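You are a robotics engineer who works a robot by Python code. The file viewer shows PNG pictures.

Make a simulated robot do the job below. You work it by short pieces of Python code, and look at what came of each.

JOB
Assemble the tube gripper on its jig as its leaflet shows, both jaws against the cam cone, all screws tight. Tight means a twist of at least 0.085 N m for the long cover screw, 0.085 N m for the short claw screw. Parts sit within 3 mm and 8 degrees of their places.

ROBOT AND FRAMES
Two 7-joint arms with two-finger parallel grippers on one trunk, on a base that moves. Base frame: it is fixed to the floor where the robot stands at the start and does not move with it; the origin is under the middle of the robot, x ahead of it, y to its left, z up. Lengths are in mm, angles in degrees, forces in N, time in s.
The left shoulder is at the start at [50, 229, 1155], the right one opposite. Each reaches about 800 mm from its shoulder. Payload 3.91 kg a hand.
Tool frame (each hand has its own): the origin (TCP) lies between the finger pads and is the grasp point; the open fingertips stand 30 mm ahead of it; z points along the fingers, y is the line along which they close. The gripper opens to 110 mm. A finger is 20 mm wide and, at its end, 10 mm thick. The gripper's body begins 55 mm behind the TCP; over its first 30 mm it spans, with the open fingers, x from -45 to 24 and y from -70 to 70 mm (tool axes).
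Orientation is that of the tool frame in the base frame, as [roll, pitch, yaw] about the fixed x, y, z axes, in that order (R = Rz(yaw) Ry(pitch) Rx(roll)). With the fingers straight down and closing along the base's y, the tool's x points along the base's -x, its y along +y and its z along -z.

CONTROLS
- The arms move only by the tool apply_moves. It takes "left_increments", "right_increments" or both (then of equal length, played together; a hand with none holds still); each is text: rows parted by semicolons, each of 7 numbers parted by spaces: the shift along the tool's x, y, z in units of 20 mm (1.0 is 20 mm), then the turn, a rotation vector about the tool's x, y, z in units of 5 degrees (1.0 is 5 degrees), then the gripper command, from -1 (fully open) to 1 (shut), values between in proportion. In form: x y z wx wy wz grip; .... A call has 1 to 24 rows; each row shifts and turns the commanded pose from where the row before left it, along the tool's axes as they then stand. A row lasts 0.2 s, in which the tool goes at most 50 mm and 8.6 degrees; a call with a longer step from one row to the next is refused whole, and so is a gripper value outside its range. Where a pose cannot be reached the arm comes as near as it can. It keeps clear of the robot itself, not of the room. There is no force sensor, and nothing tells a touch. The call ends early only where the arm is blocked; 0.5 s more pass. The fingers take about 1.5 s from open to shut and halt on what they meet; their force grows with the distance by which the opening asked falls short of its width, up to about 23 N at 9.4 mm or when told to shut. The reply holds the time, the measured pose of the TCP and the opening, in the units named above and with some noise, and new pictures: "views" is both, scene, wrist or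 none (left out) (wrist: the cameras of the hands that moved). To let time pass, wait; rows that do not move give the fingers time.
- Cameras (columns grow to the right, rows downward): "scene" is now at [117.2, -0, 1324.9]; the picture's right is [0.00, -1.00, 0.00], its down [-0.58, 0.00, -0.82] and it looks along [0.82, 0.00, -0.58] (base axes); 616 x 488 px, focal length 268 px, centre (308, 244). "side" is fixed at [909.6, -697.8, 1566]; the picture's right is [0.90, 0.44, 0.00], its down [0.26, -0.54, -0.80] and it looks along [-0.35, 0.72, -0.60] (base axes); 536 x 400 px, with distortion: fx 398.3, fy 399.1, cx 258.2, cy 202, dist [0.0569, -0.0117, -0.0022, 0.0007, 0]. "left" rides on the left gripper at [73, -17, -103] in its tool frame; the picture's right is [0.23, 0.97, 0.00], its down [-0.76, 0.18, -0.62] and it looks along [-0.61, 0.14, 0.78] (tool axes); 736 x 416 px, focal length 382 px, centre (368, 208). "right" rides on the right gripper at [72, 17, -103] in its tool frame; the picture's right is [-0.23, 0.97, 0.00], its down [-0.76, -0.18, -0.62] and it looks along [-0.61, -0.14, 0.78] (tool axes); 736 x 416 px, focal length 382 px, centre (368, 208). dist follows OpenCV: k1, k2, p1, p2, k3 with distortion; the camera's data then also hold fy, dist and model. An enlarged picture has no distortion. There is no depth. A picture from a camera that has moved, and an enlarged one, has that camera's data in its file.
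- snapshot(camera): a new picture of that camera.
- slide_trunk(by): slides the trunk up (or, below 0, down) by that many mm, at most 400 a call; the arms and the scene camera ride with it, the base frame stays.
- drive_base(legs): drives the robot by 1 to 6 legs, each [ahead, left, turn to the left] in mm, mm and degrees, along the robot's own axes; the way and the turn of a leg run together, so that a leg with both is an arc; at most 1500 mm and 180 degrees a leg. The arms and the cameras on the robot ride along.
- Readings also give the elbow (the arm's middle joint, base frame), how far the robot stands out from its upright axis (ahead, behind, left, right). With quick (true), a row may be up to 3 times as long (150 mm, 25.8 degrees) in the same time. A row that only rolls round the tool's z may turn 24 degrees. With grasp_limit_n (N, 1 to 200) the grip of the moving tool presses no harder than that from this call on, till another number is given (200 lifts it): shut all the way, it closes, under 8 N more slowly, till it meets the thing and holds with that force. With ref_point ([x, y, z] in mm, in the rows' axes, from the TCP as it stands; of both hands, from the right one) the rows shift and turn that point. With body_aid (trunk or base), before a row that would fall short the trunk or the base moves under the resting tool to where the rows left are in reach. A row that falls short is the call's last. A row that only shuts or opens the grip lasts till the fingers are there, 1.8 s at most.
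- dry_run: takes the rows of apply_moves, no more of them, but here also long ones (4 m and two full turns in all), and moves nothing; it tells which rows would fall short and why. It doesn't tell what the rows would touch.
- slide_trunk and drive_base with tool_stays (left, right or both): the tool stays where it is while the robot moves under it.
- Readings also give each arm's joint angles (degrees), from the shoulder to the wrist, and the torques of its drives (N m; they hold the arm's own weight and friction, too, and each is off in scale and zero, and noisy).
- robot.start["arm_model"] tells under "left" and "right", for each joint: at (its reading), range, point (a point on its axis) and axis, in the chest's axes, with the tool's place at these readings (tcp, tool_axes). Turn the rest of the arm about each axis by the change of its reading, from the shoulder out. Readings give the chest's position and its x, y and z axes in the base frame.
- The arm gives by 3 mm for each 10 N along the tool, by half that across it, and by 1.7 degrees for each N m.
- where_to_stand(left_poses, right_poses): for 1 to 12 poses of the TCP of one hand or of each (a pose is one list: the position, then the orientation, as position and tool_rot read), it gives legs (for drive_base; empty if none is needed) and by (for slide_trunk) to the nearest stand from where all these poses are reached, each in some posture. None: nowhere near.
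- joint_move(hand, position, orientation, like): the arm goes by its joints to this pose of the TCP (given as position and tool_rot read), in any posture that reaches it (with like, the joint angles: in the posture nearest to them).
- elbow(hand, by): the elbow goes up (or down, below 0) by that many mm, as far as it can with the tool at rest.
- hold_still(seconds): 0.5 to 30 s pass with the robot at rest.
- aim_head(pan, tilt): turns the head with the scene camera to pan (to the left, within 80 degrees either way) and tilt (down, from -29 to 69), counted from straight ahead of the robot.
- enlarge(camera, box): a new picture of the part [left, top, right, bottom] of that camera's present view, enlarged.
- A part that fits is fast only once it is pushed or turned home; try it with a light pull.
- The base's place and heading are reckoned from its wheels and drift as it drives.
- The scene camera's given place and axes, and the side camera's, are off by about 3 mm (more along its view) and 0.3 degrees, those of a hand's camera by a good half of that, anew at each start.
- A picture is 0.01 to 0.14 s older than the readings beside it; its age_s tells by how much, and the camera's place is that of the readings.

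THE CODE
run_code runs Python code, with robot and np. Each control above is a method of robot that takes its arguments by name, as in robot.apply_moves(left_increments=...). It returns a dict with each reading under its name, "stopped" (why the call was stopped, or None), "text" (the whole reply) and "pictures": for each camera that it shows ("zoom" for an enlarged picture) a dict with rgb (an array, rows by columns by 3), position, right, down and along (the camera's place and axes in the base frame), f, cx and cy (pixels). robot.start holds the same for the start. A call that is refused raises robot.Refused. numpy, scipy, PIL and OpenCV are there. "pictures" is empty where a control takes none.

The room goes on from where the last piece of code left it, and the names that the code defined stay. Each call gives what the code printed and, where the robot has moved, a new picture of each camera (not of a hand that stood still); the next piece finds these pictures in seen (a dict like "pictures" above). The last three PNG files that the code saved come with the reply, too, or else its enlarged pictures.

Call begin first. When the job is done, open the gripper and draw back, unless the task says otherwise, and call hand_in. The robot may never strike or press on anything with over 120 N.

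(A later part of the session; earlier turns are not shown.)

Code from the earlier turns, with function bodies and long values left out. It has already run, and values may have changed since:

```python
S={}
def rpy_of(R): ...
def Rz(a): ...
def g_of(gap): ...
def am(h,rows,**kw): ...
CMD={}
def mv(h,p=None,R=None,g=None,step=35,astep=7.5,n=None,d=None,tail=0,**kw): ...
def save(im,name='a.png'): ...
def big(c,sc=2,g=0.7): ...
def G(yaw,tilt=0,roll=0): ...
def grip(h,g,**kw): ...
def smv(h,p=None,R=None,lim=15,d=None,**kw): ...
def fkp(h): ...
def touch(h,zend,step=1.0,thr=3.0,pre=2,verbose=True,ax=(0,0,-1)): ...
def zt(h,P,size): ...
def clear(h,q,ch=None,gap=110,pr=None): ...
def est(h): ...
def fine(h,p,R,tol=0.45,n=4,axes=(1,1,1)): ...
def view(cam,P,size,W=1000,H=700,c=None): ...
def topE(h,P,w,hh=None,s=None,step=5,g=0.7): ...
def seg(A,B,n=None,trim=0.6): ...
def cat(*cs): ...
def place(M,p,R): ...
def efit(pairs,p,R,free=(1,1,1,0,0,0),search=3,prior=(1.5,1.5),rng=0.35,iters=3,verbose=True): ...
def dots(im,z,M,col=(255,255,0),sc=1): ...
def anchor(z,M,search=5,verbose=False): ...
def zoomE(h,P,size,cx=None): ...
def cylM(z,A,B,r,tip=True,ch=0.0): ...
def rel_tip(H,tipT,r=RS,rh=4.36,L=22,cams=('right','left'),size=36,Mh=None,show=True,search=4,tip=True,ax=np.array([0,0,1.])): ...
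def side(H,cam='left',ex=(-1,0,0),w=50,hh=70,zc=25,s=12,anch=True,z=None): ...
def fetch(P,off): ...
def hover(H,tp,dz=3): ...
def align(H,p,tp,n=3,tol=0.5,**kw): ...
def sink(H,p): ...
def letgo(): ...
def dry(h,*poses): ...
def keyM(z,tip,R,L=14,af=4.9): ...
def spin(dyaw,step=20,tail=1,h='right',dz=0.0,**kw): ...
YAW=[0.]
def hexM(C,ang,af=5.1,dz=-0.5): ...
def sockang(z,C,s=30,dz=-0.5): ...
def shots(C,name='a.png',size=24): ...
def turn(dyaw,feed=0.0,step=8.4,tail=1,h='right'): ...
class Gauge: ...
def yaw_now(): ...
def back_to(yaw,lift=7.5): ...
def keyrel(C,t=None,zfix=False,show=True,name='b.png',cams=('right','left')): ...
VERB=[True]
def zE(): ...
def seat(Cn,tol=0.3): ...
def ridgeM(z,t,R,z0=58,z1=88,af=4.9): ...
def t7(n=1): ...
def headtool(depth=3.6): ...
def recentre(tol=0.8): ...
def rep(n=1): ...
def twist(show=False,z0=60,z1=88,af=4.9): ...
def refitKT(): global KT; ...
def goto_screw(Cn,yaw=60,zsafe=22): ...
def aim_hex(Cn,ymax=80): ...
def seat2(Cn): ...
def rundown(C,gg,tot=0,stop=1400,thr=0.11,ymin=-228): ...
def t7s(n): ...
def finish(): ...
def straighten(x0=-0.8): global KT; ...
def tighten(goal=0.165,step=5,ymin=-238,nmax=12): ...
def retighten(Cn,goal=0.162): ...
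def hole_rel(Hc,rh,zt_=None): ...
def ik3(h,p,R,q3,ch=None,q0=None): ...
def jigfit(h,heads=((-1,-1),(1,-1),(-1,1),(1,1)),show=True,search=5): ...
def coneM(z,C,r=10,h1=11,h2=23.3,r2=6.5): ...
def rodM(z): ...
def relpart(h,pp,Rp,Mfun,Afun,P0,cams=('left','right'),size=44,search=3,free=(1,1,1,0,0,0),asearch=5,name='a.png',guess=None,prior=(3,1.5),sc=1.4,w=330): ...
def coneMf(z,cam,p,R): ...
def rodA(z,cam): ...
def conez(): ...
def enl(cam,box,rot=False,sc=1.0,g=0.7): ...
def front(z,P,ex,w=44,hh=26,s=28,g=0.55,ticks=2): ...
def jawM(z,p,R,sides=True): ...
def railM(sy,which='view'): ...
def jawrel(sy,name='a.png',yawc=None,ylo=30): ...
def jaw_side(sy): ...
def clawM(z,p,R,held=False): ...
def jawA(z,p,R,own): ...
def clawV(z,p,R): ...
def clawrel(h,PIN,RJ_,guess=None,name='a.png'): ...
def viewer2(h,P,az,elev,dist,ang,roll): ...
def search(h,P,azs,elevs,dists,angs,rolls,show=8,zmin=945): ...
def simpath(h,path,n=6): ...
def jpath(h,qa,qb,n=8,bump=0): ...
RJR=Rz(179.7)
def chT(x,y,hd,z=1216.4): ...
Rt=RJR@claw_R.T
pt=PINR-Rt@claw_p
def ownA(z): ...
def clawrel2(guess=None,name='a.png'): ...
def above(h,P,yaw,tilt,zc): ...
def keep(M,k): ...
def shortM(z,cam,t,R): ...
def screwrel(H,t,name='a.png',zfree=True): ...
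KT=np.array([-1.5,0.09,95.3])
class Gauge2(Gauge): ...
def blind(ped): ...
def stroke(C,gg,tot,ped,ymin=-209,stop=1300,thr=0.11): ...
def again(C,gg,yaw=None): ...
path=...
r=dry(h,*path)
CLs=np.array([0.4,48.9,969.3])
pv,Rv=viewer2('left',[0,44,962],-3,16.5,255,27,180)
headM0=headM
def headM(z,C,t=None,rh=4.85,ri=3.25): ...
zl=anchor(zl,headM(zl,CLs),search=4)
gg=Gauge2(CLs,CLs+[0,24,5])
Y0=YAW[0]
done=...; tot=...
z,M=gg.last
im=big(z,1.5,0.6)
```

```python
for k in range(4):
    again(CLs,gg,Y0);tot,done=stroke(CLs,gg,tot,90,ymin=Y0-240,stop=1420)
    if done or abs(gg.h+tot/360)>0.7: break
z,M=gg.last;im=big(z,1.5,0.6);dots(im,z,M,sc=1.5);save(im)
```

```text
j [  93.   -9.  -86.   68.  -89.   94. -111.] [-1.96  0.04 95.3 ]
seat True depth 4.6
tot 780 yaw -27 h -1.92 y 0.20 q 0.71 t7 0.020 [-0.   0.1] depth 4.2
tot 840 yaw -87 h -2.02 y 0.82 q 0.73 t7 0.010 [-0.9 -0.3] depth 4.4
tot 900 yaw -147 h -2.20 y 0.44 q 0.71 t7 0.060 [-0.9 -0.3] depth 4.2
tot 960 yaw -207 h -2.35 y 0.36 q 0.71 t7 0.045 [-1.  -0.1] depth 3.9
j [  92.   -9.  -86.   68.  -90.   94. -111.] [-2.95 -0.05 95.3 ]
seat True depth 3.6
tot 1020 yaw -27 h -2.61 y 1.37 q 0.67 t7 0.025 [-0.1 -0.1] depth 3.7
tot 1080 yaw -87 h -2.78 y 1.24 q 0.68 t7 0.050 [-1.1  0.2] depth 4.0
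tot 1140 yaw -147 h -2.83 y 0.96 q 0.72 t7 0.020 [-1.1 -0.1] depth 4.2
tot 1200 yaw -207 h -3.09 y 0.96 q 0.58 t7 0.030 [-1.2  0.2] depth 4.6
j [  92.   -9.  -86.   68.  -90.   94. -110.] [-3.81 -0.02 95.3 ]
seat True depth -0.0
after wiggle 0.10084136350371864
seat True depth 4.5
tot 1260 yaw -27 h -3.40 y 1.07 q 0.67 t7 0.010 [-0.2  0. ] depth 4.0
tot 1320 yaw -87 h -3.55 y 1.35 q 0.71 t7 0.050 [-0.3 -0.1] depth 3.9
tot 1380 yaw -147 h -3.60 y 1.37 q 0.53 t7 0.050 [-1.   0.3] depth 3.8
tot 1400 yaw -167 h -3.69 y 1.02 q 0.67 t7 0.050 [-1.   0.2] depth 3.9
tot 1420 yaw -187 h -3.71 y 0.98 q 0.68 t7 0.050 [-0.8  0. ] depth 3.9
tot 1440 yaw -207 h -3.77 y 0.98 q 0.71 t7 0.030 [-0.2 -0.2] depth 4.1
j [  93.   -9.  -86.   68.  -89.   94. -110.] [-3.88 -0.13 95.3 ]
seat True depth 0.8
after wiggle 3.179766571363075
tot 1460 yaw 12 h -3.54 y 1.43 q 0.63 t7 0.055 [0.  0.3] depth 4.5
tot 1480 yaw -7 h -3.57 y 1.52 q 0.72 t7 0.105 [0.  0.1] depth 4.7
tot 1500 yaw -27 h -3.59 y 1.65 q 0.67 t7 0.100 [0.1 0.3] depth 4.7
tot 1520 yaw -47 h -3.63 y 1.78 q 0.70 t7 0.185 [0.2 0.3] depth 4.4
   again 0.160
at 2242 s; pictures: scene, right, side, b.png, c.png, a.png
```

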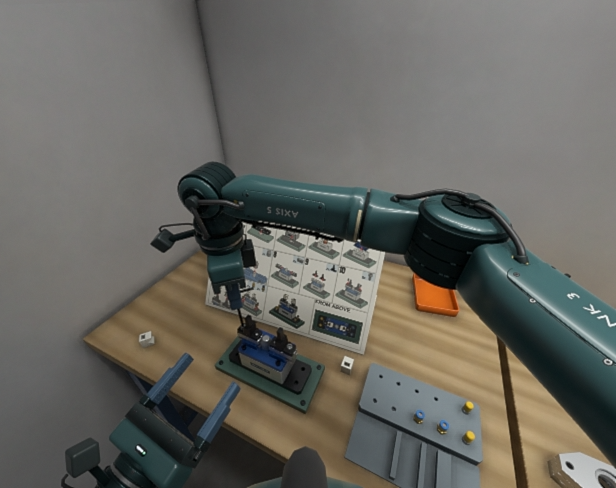

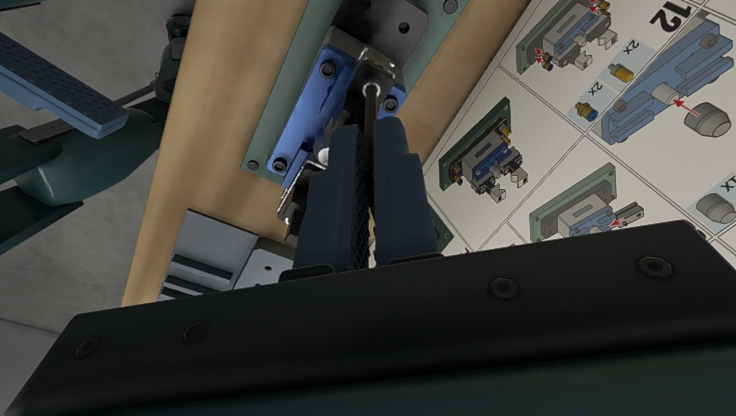

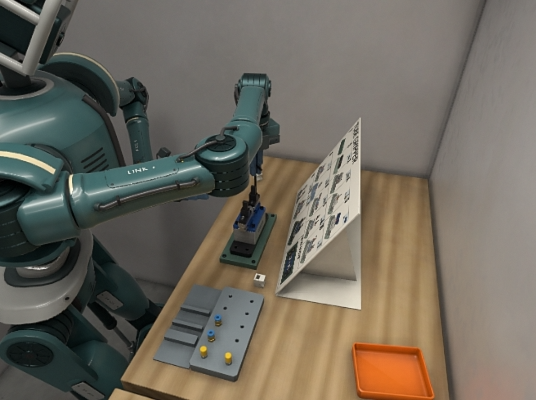

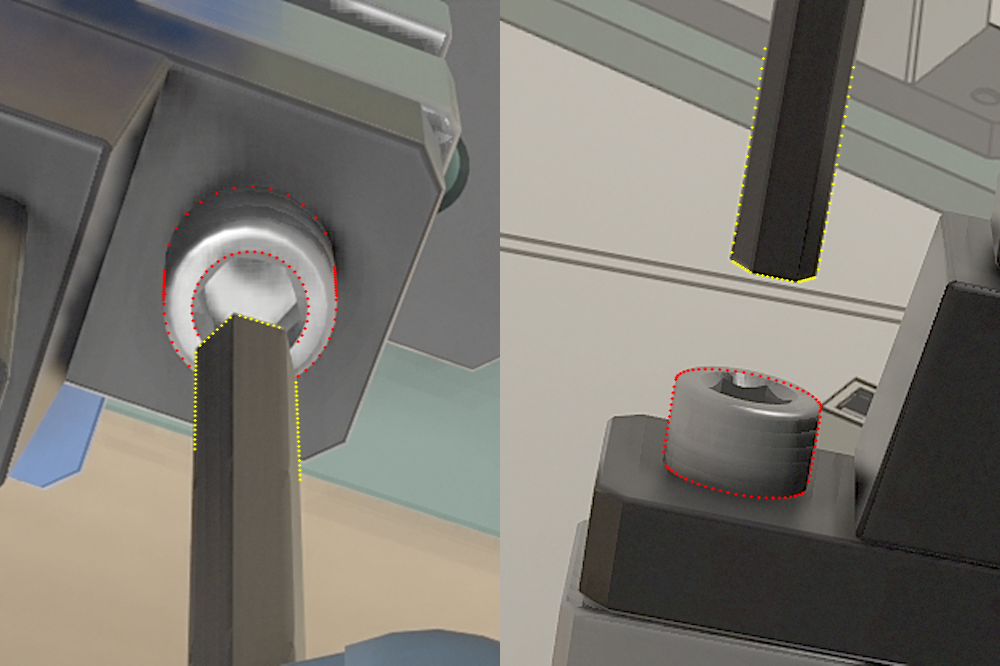

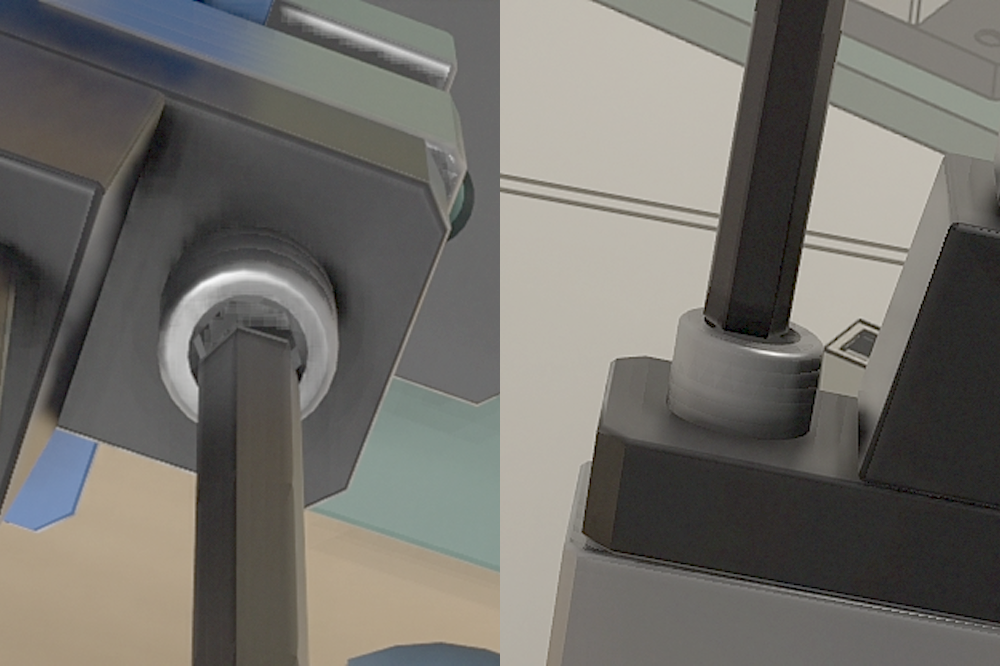

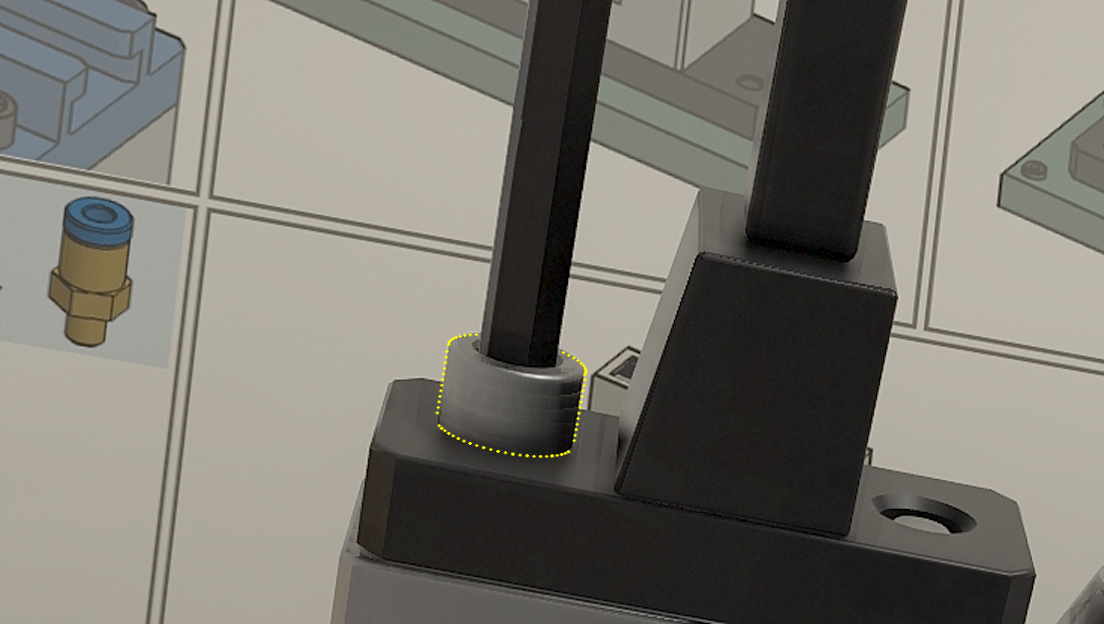

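```python
am('right',[[0]*6+[1]]*5);v=t7s(10);print(v.mean(),twist())
if v.mean()<0.155: print(tighten(goal=0.155,step=4,nmax=6))
print(gg.read(),gg.x)
shots(CLs,'a.png')
```

```text
0.12 -5.5
yaw -52 first 0.20 settled 0.130 twist -8.0 gap 4.4 [0.2 0.3]
yaw -56 first 0.21 settled 0.144 twist -8.0 gap 4.4 [0.3 0.6]
yaw -60 first 0.17 settled 0.149 twist -8.5 gap 4.4 [0.3 0.5]
yaw -64 first 0.21 settled 0.144 twist -9.2 gap 4.7 [0.3 0.5]
yaw -68 first 0.20 settled 0.157 twist -9.2 gap 4.7 [0.2 0.1]
True
-3.6186047397472976 2.2372554095369708
at 2263 s; pictures: scene, right, side, a.png
```

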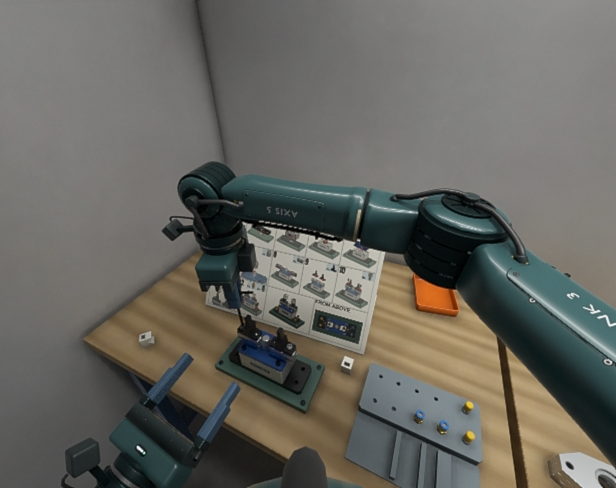

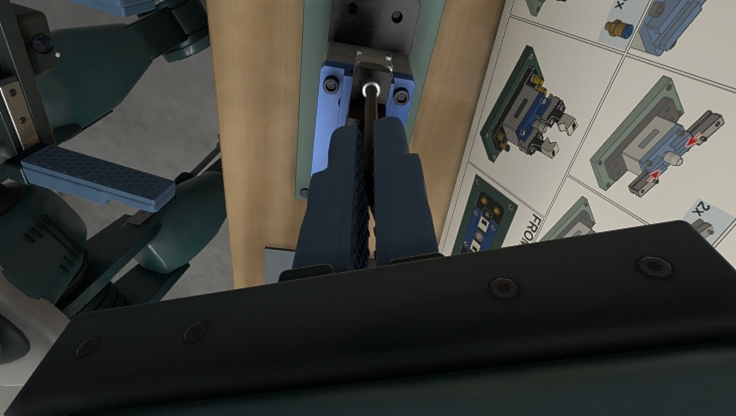

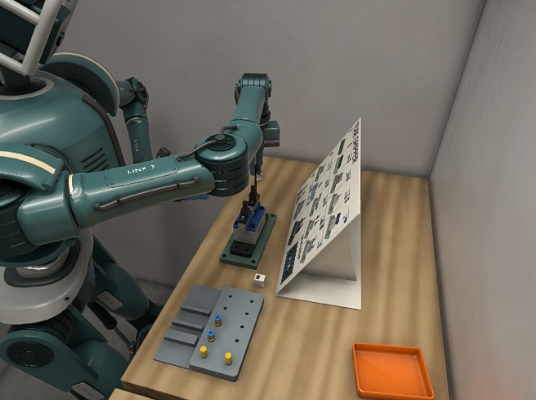

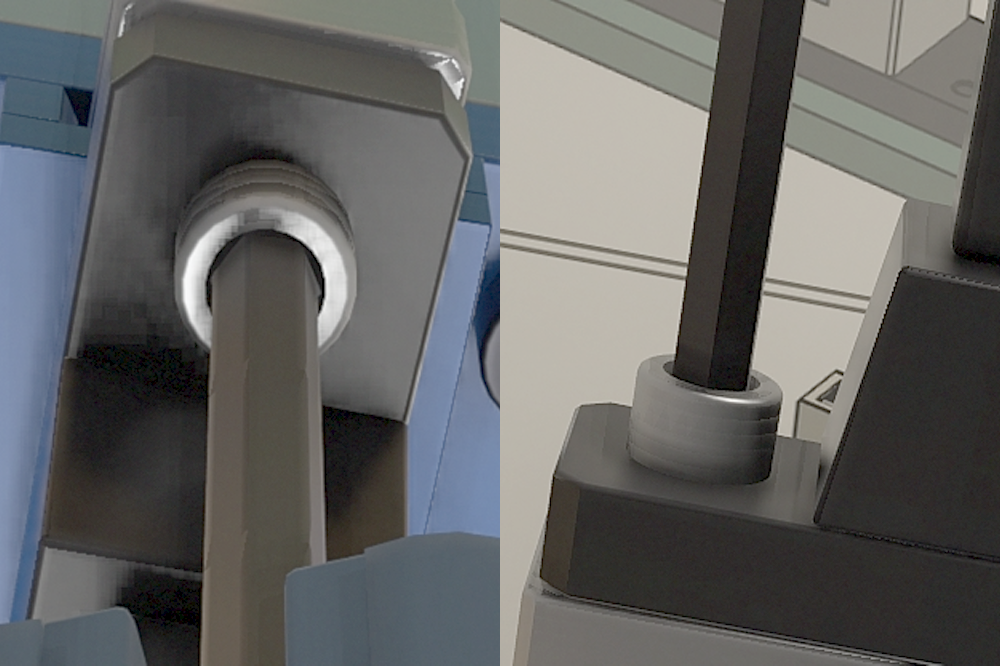

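```python
h='right'
v=finish()
smv(h,d=[0,0,1120-CMD[h][0][2]],step=15)
a=big(view('left',[0,30,965],70,1200,700),1,0.55)
spin(-YAW[0],step=20)
tl=np.degrees((KT[0]+0.9)/80);print('tilt',tl);R=G(0,tl)
Hc=np.array([71.8,-316.6,870.4])
smv(h,[20,-150,1120],G(0),step=30)
smv(h,Hc+[0,0,60]-R@KT,R,step=30)
fine(h,Hc+[0,0,45]-R@KT,R,tol=0.8,n=1)
mv(h,d=[0,0,-38],step=10,tail=1);refitKT()
e=hole_rel(Hc,4.35)
z=zoomE(h,Hc,30);im=big(z,1.2,0.6);save(np.vstack([a[:,:883],im]))
```

```text
settled 0.148
eased 0.006
free 0.018 gap 4.4 twist -8.25
[-3.88 -0.13 95.3 ]
right p [  -1.53   53.17 1119.5 ] err [-1.18  0.61 -0.5 ] rerr [ 0.04  0.06 -0.09] gap 4.4 j [ 98 -11 -83  62 -85  99 -18] elb [  29. -243. 1264.] t 2273.1 
tilt -2.1323276185238322
right p [  21.04 -148.83 1119.4 ] err [ 1.04  1.17 -0.6 ] rerr [0.1  0.1  0.15] gap 4.4 j [ 98  28 -81 110 -79  99 -71] elb [ 101. -436. 1258.] t 2276.1 
right p [  70.86 -316.02 1026.5 ] err [-0.62  0.45  0.72] rerr [-0.2   0.17  0.16] gap 4.4 j [ 86  63 -85 126 -89  92 -92] elb [  48. -613. 1207.] t 2278.0 
fine right err [0.85 0.24 0.08] [ 0.14 -0.28 -0.36]
tip-hole [-0.12  0.87  6.6 ] 1.0
at 2280 s; pictures: scene, right, side, a.png
```

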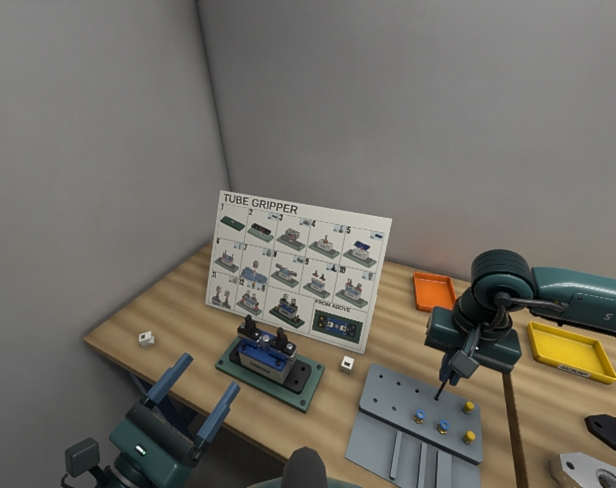

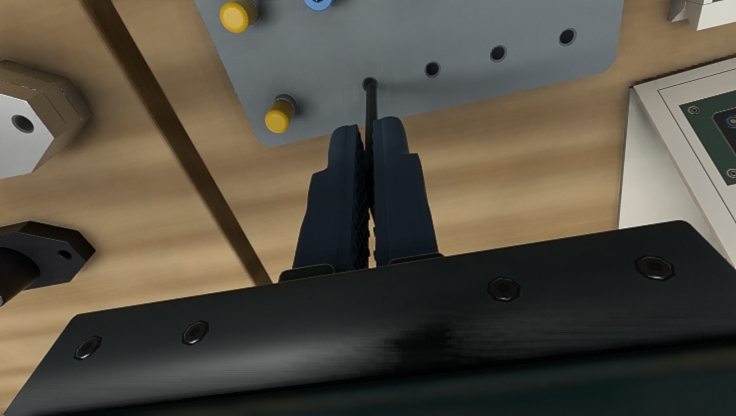

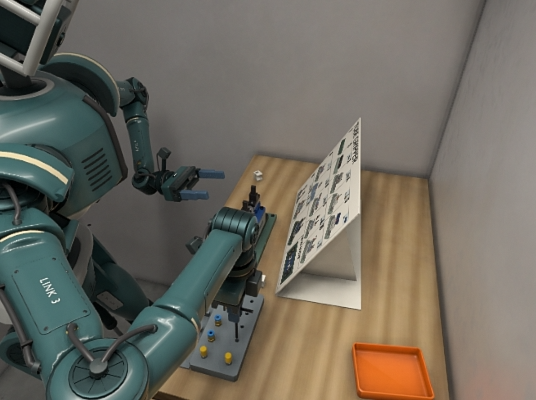

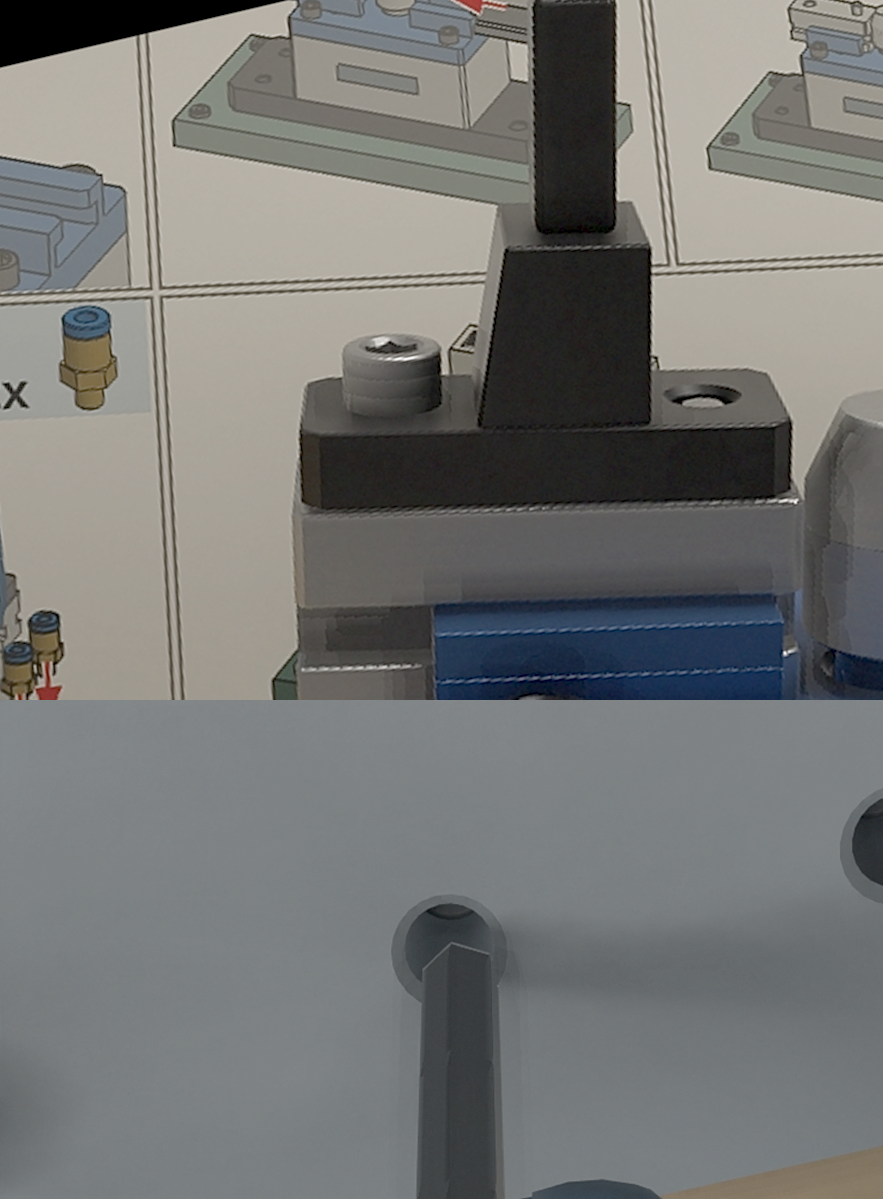

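```python
h='right'
mv(h,d=[-e[0],-e[1],-3.5],tail=1);e=hole_rel(Hc,4.35)
if np.linalg.norm(e[:2])>0.6: mv(h,d=[-e[0]*0.8,-e[1]*0.8,0],tail=1);e=hole_rel(Hc,4.35)
z0=zE();hit=touch(h,e[2]+6,step=1.2,thr=3.5)
if not hit:
    hit=touch(h,10,step=2.5,thr=4)
    if not hit: hit=touch(h,9,step=1,thr=3.2)
dep=-(e[2]+zE()-z0);print('depth',dep)
if dep>17:
    mv(h,d=[0,0,1.0]);KEYSTOW=est(h)[0];grip(h,g_of(24));mv(h,d=[0,0,40],step=10);smv(h,[66,-300,1030],G(0),step=20)
save(big(view('scene',[75,-316,910],120,700,600),1,0.7))
```

```text
tip-hole [-0.09 -0.1   3.27] 1.0
touch False cmd [  71.65 -318.74  958.91] fk [  70.81 -315.51  958.78] F [ 1.3  1.9  0.7  1.4 -0.4  2.2  1.2 -0.3]
touch False cmd [  71.65 -318.74  948.91] fk [  71.45 -314.75  949.26] F [0.8 0.9 0.8 0.9]
touch True cmd [  71.65 -318.74  943.91] fk [  71.57 -315.04  946.23] F [-0.2 -0.1 -0.8  1.4  5.7]
depth 19.406495075446287
gap 23.4 
right p [  65.6  -296.71 1029.7 ] err [-0.4   3.29 -0.3 ] rerr [ 0.    0.2  -0.15] gap 23.4 j [ 86  59 -85 127 -90  92 -87] elb [  60. -594. 1208.] t 2292.2
at 2292 s; pictures: scene, right, side, a.png
```

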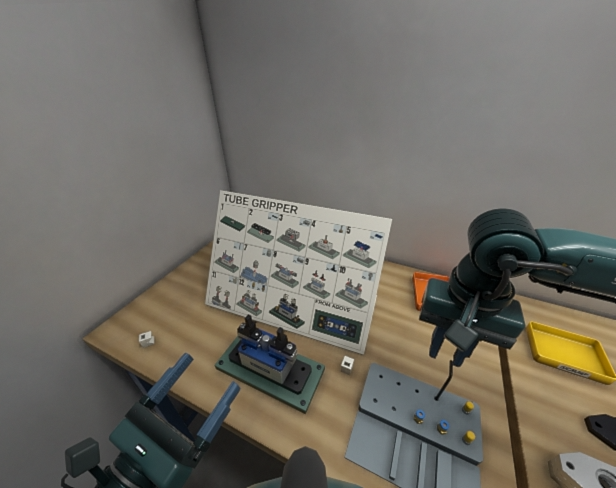

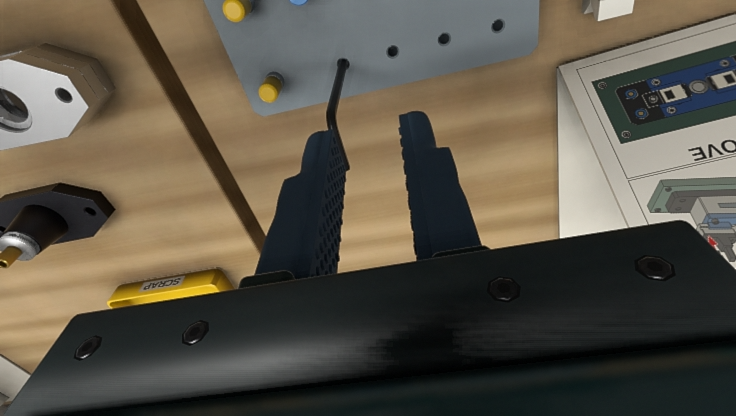

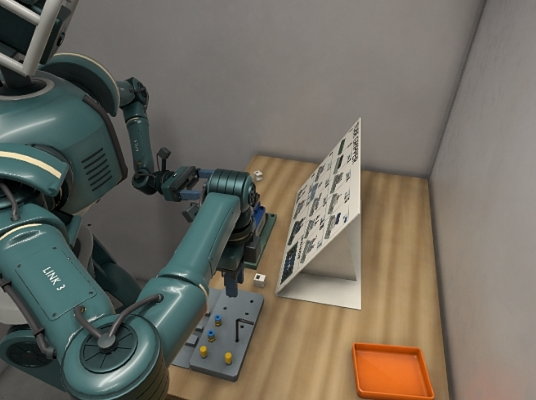

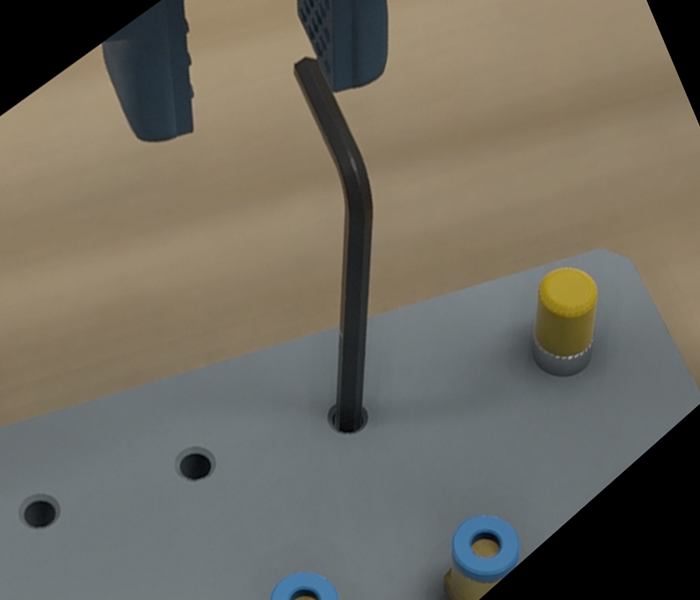

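```python
a=enl('scene',[200,268,275,328],sc=1.3);b=enl('scene',[262,285,375,350],sc=1.3)
c=enl('left',[70,60,200,175],sc=1.1)
print(a.shape,b.shape,c.shape)
save(a,'a.png');save(b,'b.png');save(c,'c.png')
```

```text
(634, 801, 3) (634, 801, 3) (458, 810, 3)
at 2292 s; pictures: a.png, b.png, c.png
```

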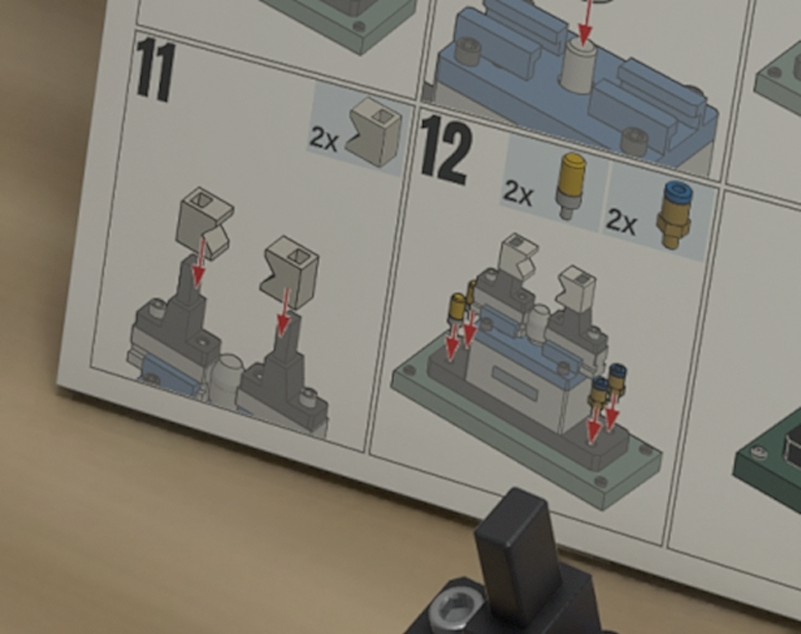

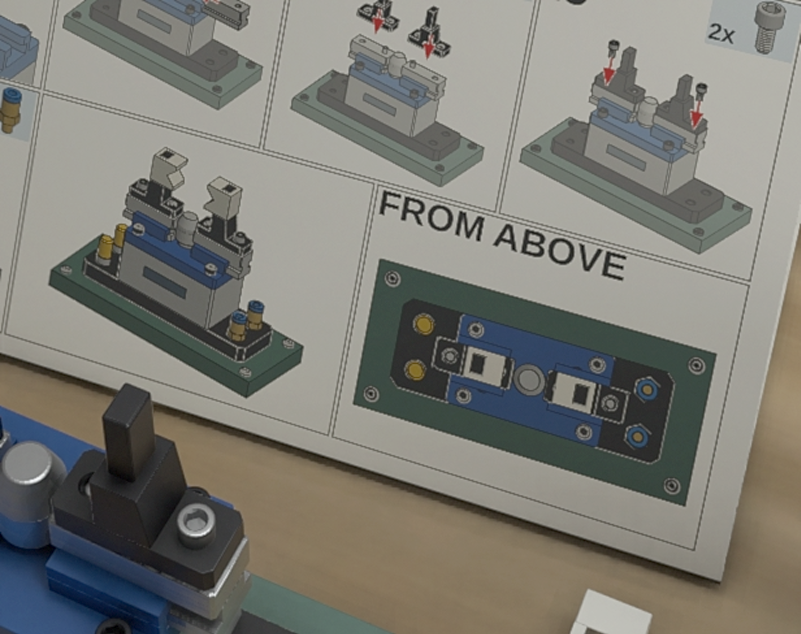

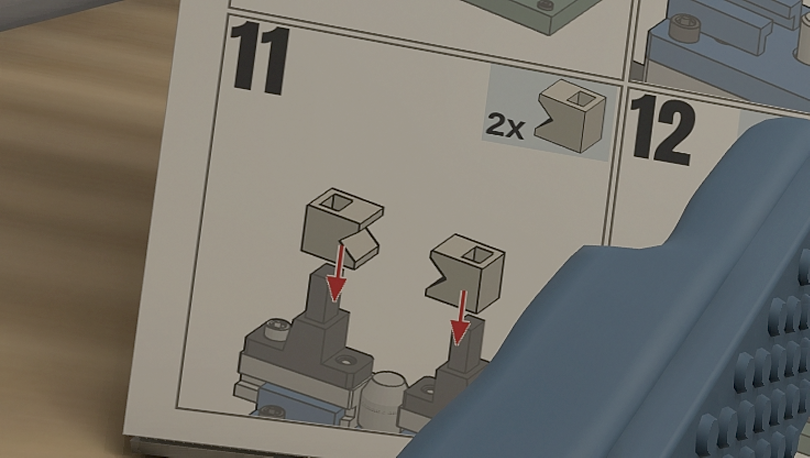

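```python
h='right'
grip(h,g_of(40))
smv(h,[50,-200,1020],G(0),step=30)
smv(h,[58,-147,960],G(0),step=20)
im,z=topE(h,[62,-147,874],44,s=16,step=2,g=0.9)
zl=zoomE('left',[62,-147,862],40)
zs=view('side',[62,-147,862],50,700,704)
save(np.hstack([im,big(zs,1,0.8)]));save(big(view('scene',[62,-147,862],50,900,700),1,0.8),'b.png')
print(clear(h,S[h+'_joint angles'],gap=40))
```

```text
gap 39.6 
right p [  50.73 -198.35 1019.7 ] err [ 0.73  1.65 -0.3 ] rerr [-0.1   0.3  -0.15] gap 39.6 j [ 85  39 -86 117 -92  93 -77] elb [  97. -495. 1200.] t 2294.5 
right p [  56.46 -144.71  960.1 ] err [-1.54  2.29  0.1 ] rerr [ 0.    0.3  -0.15] gap 39.6 j [  80   29  -91  105 -100   87  -78] elb [  97. -440. 1170.] t 2296.1 
{'leaf': (77, 'fing'), 'wallL': (525, 'body'), 'wallB': (313, 'upper'), 'other': (131, 'cam/fing')}
at 2296 s; pictures: scene, right, side, a.png, b.png
```

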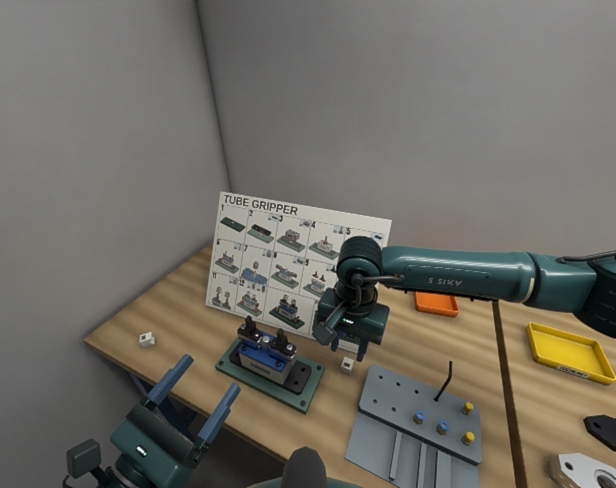

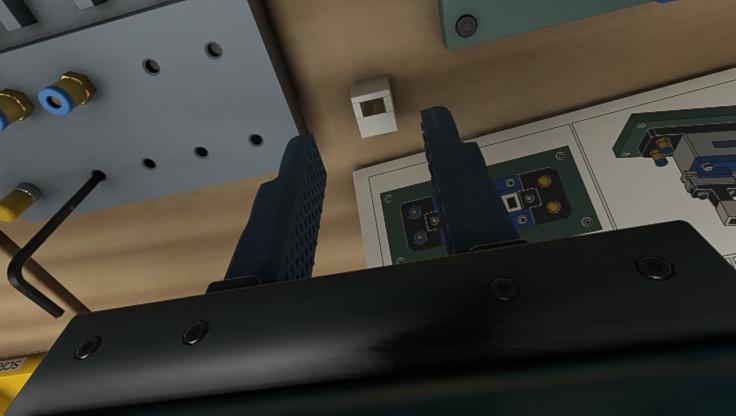

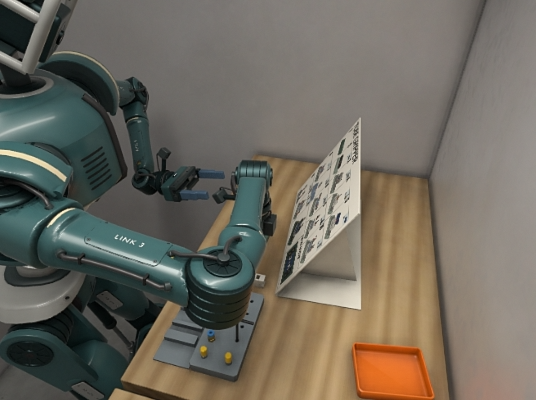

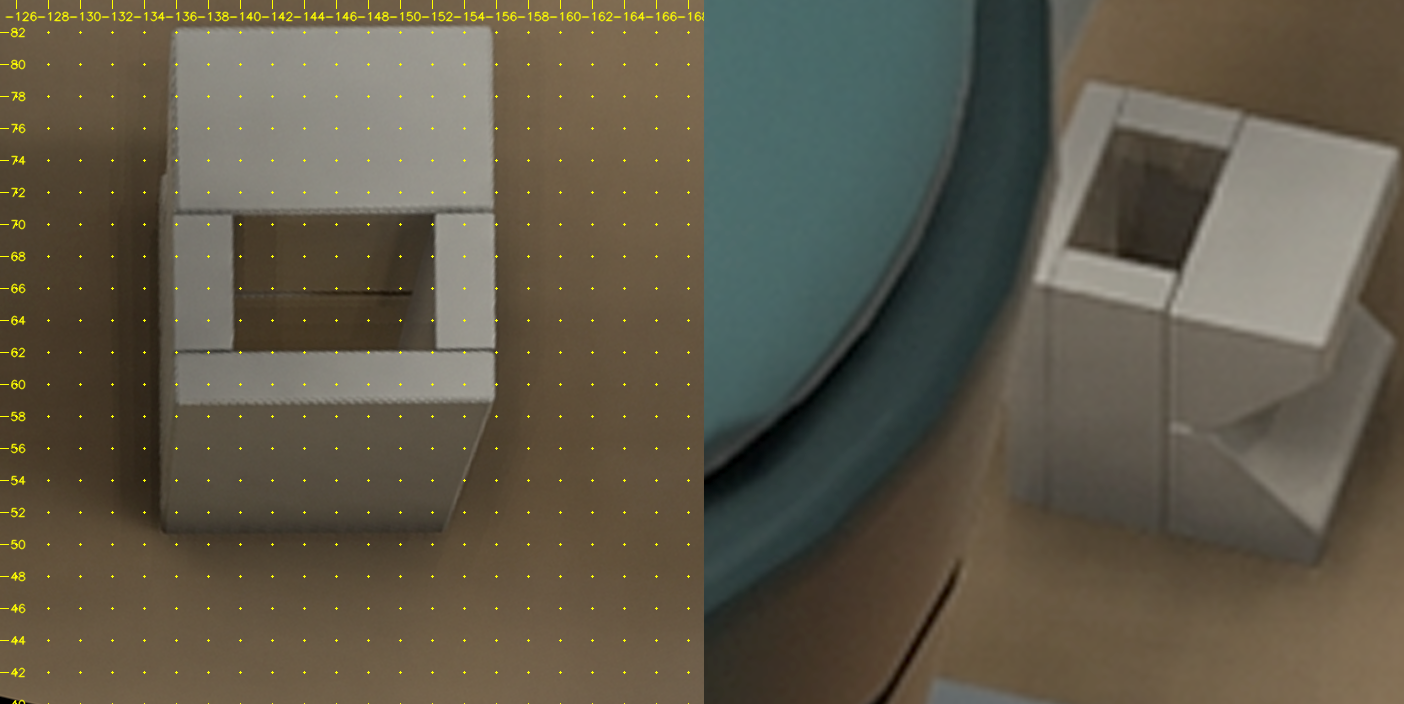

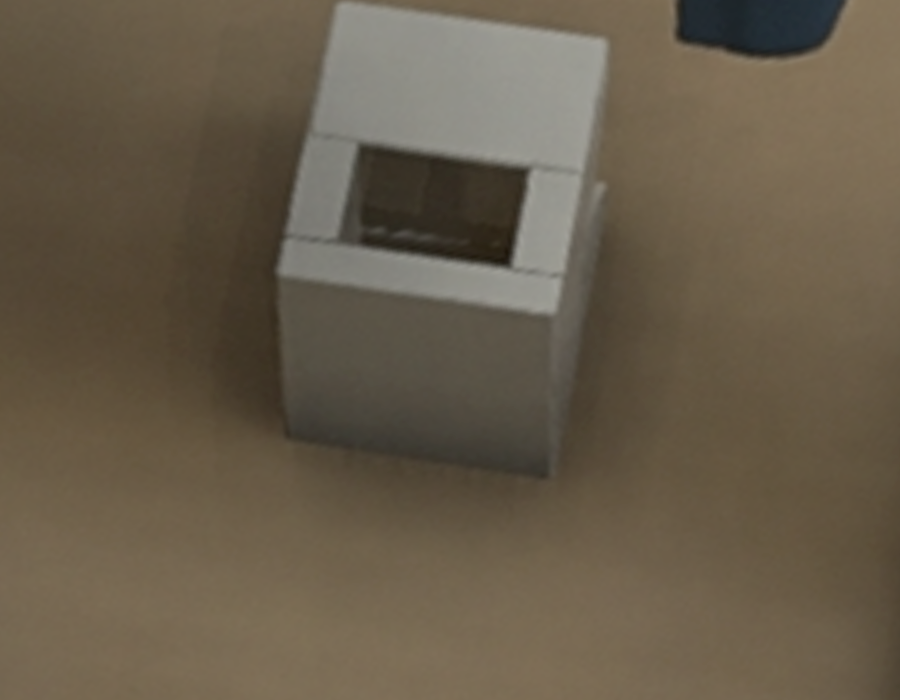

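```python
def padM(z,p,R,held=False):
    "pad frame: origin under the hole's centre, y toward the flat back"
    c=(z['position']-p)@R;H=23.7
    L=[seg([-9.5,7.5,H],[9.5,7.5,H]),seg([-9.5,7.5,0],[9.5,7.5,0]),seg([-6,4.3,H],[6,4.3,H]),seg([-6,-4.3,H],[6,-4.3,H]),seg([-6.3,-4,H],[-6.3,4,H]),seg([6.3,-4,H],[6.3,4,H]),seg([-9,-15.9,H],[9,-15.9,H])]
    for s in (-1,1):
        L+=[seg([s*10,7.5,0],[s*10,7.5,9 if held else H])]
        if not held: L+=[seg([s*10,7.5,H],[s*10,-15.9,H])]
    return cat(*L)
h='right'
PP=np.array([66.4,-145.9,850.3]);RP_=Rz(90.3)
R=G(0.3);pg=PP+RP_@[0,-2,10]-R@[0,0,30]
grip(h,g_of(34))
smv(h,pg+[0,0,32],R,step=12);fine(h,pg+[0,0,26],R,tol=0.7,n=2)
z=zoomE(h,PP+[0,0,15],50)
PP,RP_=efit([(z,padM(z,PP,RP_))],PP,RP_,free=(1,1,0,0,0,1),search=3,prior=(3,3))
im=big(z,1.5,0.7);dots(im,z,place(padM(z,PP,RP_),PP,RP_),sc=1.5);save(im)
print(clear(h,S[h+'_joint angles'],gap=40))
```

```text
gap 33.9 
right p [  67.5  -145.27  921.7 ] err [-0.9   0.62 -0.6 ] rerr [ 0.1  -0.1   0.05] gap 33.9 j [  77   29  -94  102 -104   83  -81] elb [  97. -438. 1154.] t 2298.6 
    {'leaf': (49, 'fing'), 'wallL': (526, 'body'), 'wallB': (316, 'upper'), 'other': (122, 'cam/fing')}
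fine right err [-0.32  0.24 -0.05] [-0.11  0.32  0.02]
efit [  66.46 -145.78  850.3 ] [ 0.    0.   90.76] q 0.51
{'leaf': (45, 'fing'), 'wallL': (526, 'body'), 'wallB': (317, 'upper'), 'other': (122, 'cam/fing')}
at 2300 s; pictures: scene, right, side, a.png
```

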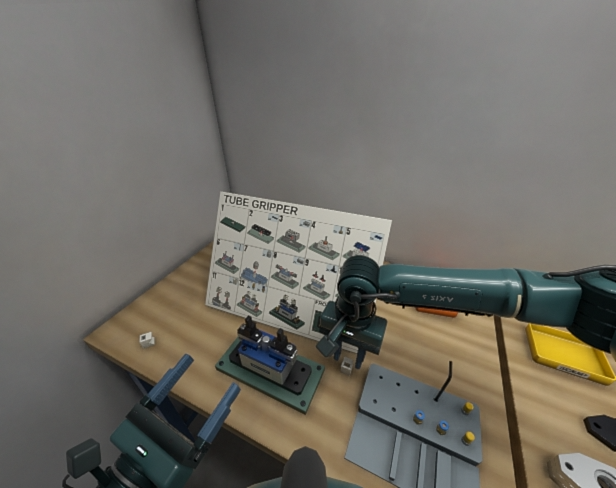

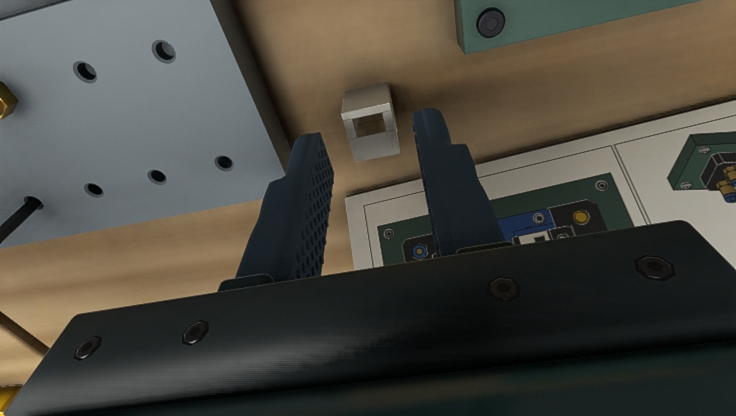

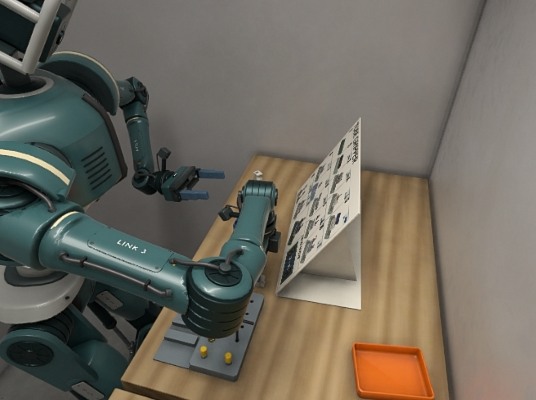

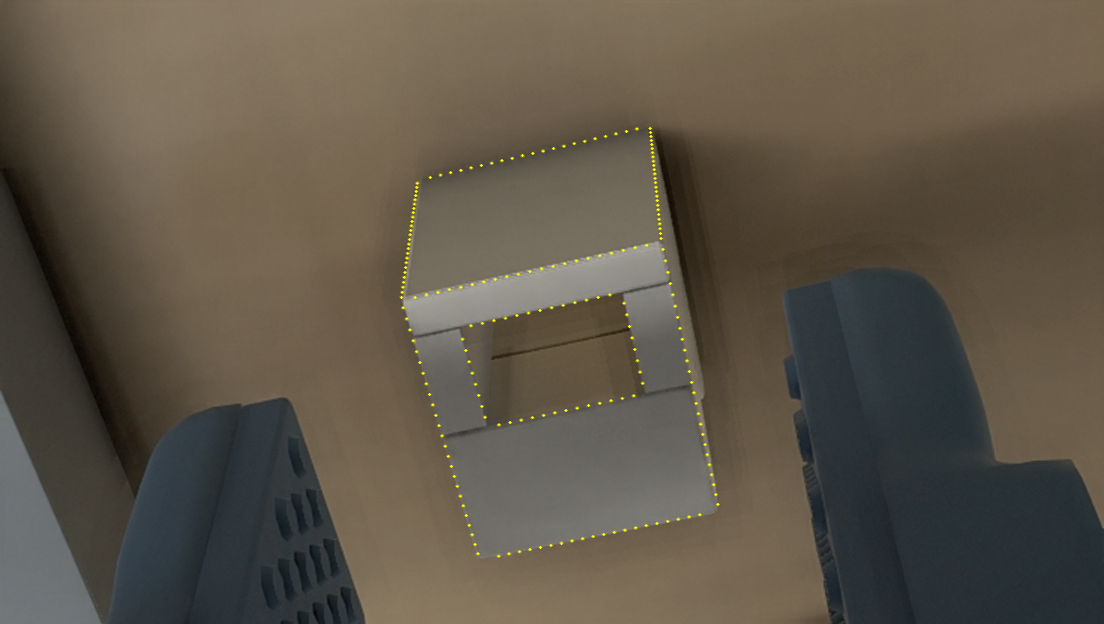

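```python
h='right'
R=G(rpy_of(RP_)[2]-90);pg=PP+RP_@[0,-2,10]-R@[0,0,30]
pe,Re=est(h);mv(h,CMD[h][0]+pg+[0,0,5]-pe,R@Re.T@CMD[h][1],step=8,tail=1)
mv(h,d=pg-est(h)[0],step=4,tail=1);print(est(h)[0]-pg)
grip(h,1);pe,Re=est(h);pad_p=(PP-pe)@Re;pad_R=Re.T@RP_;print(pad_p,rpy_of(pad_R))
mv(h,d=[-2,0,20],step=7);smv(h,[40,-150,1000],step=20)
z=zt(h,pad_p+pad_R@[0,0,12],44)
pad_p,pad_R=efit([(z,padM(z,pad_p,pad_R,True))],pad_p,pad_R,free=(1,1,1,0,1,0),search=2,prior=(1,0.7))
im=big(z,1.4,0.7);dots(im,z,place(padM(z,pad_p,pad_R,True),pad_p,pad_R),sc=1.4);save(im)
```

```text
[-0.57  0.19  0.37]
gap 19.6 
[ 1.83 -0.2  40.24] [-179.88   -0.04   90.15]
right p [  39.76 -148.13 1000.1 ] err [-0.24  1.87  0.1 ] rerr [0.02 0.11 0.14] gap 19.6 j [ 84  29 -88 110 -96  91 -75] elb [ 102. -441. 1188.] t 2305.0 
efit [ 1.77  0.15 40.59] [-179.5    -0.04   90.15] q 0.60
at 2305 s; pictures: scene, right, side, a.png
```

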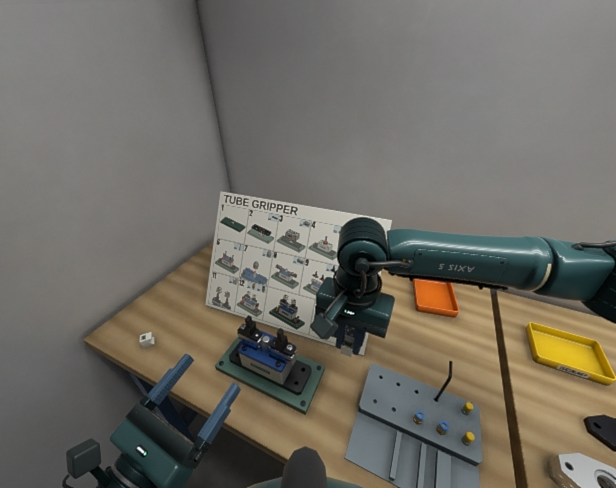

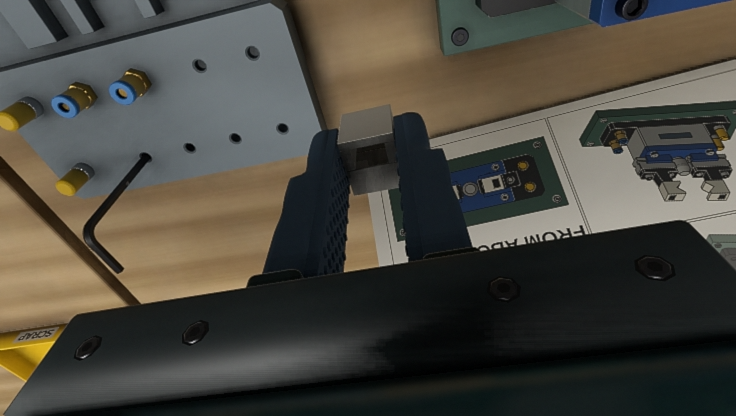

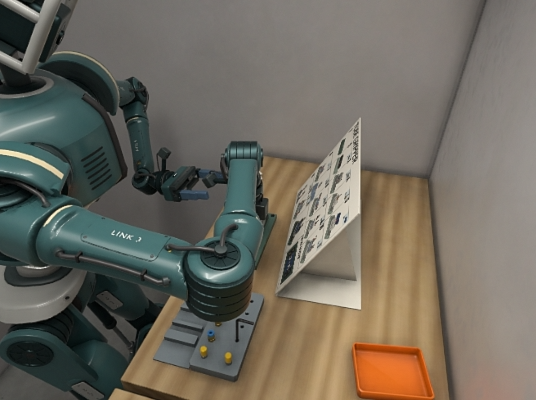

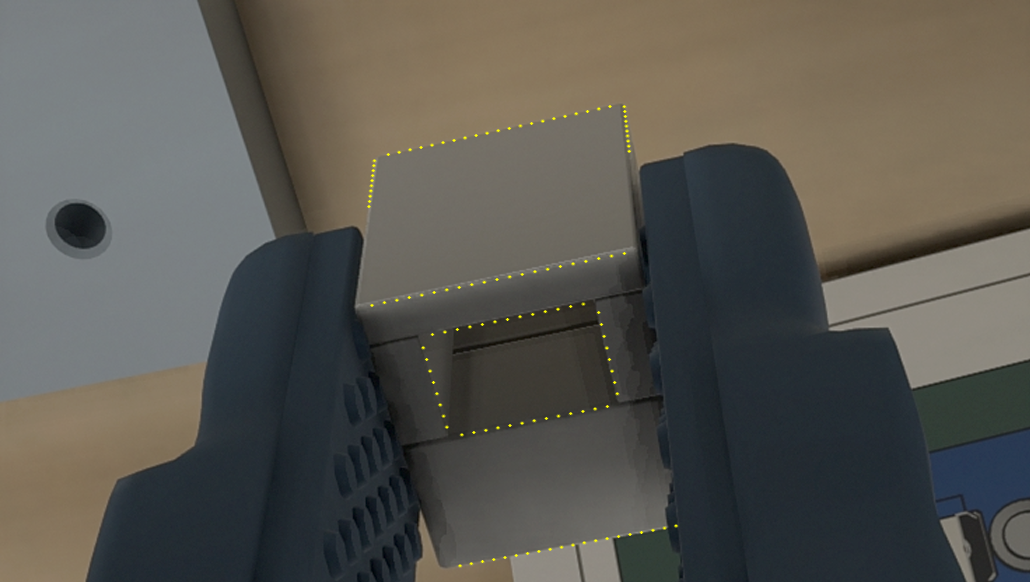

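```python
h='right'
pv,Rv=viewer2('left',[0,-33,998],-3,12,255,27,180);simpath('left',[(pv,Rv)]);smv('left',pv,Rv,step=15)
POR=np.array([-0.5,-33.4,1000.5])
Rt=RJR@pad_R.T;pt=POR-Rt@pad_p;print(pt,rpy_of(Rt))
path=[([15,-140,1075],Rt),(pt+[0,0,30],Rt),(pt+[0,0,-24],Rt)]
simpath(h,path);r=dry(h,*path)
if r['text'].startswith('every row'):
    for p,R in path[:2]: smv(h,p,R,step=25)
    fine(h,pt+[0,0,20],Rt,tol=0.7,n=2)
    zl=zoomE('left',POR+[0,0,-2],60);zr=zoomE('right',POR+[0,0,-5],50)
    save(np.hstack([front(zl,POR+[-6,0,0],[0,-1,0],w=50,hh=64,s=12,ticks=2),big(zr,1.85,0.55)[:768,300:1060]]))
```

```text
[-131.  -43. 1008.] [  26.   55. -101.  134.  -94.  -70.  -70.] 0.0 {'leaf': (232, 'fing'), 'wallL': (128, 'upper'), 'wallB': (562, 'fing'), 'other': (96, 'fing/cam')} 903 elb [-430.  230. 1044.]
!! None {'left hand out of reach, approached as far as the arm can': "row 6 (row 6: the arm would meet the robot's body; short by 6.0 mm and 0.0 degrees)"}
left p [-131.31  -39.26 1005.4 ] err [0. 0. 0.] rerr [0. 0. 0.] gap 89.5 j [  25   56 -100  134  -94  -69  -69] elb [-434.  232. 1046.] t 2306.5 
Traceback (most recent call last):
  File "code277", line 3, in <module>
    pv,Rv=viewer2('left',[0,-33,998],-3,12,255,27,180);simpath('left',[(pv,Rv)]);smv('left',pv,Rv,step=15)
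                                                                                 ~~~^^^^^^^^^^^^^^^^^^^^^^
  File "code45", line 16, in smv
    mv(h,p,R,**kw);stT(h)
    ~~^^^^^^^^^^^^
  File "code17", line 26, in mv
    print('!!',r['stopped'],{k:r[k] for k in extra});sync(h);stT(h);raise Stop()
                                                                    ^^^^^^^^^^^^
Stop
at 2307 s; pictures: scene, left, side
```

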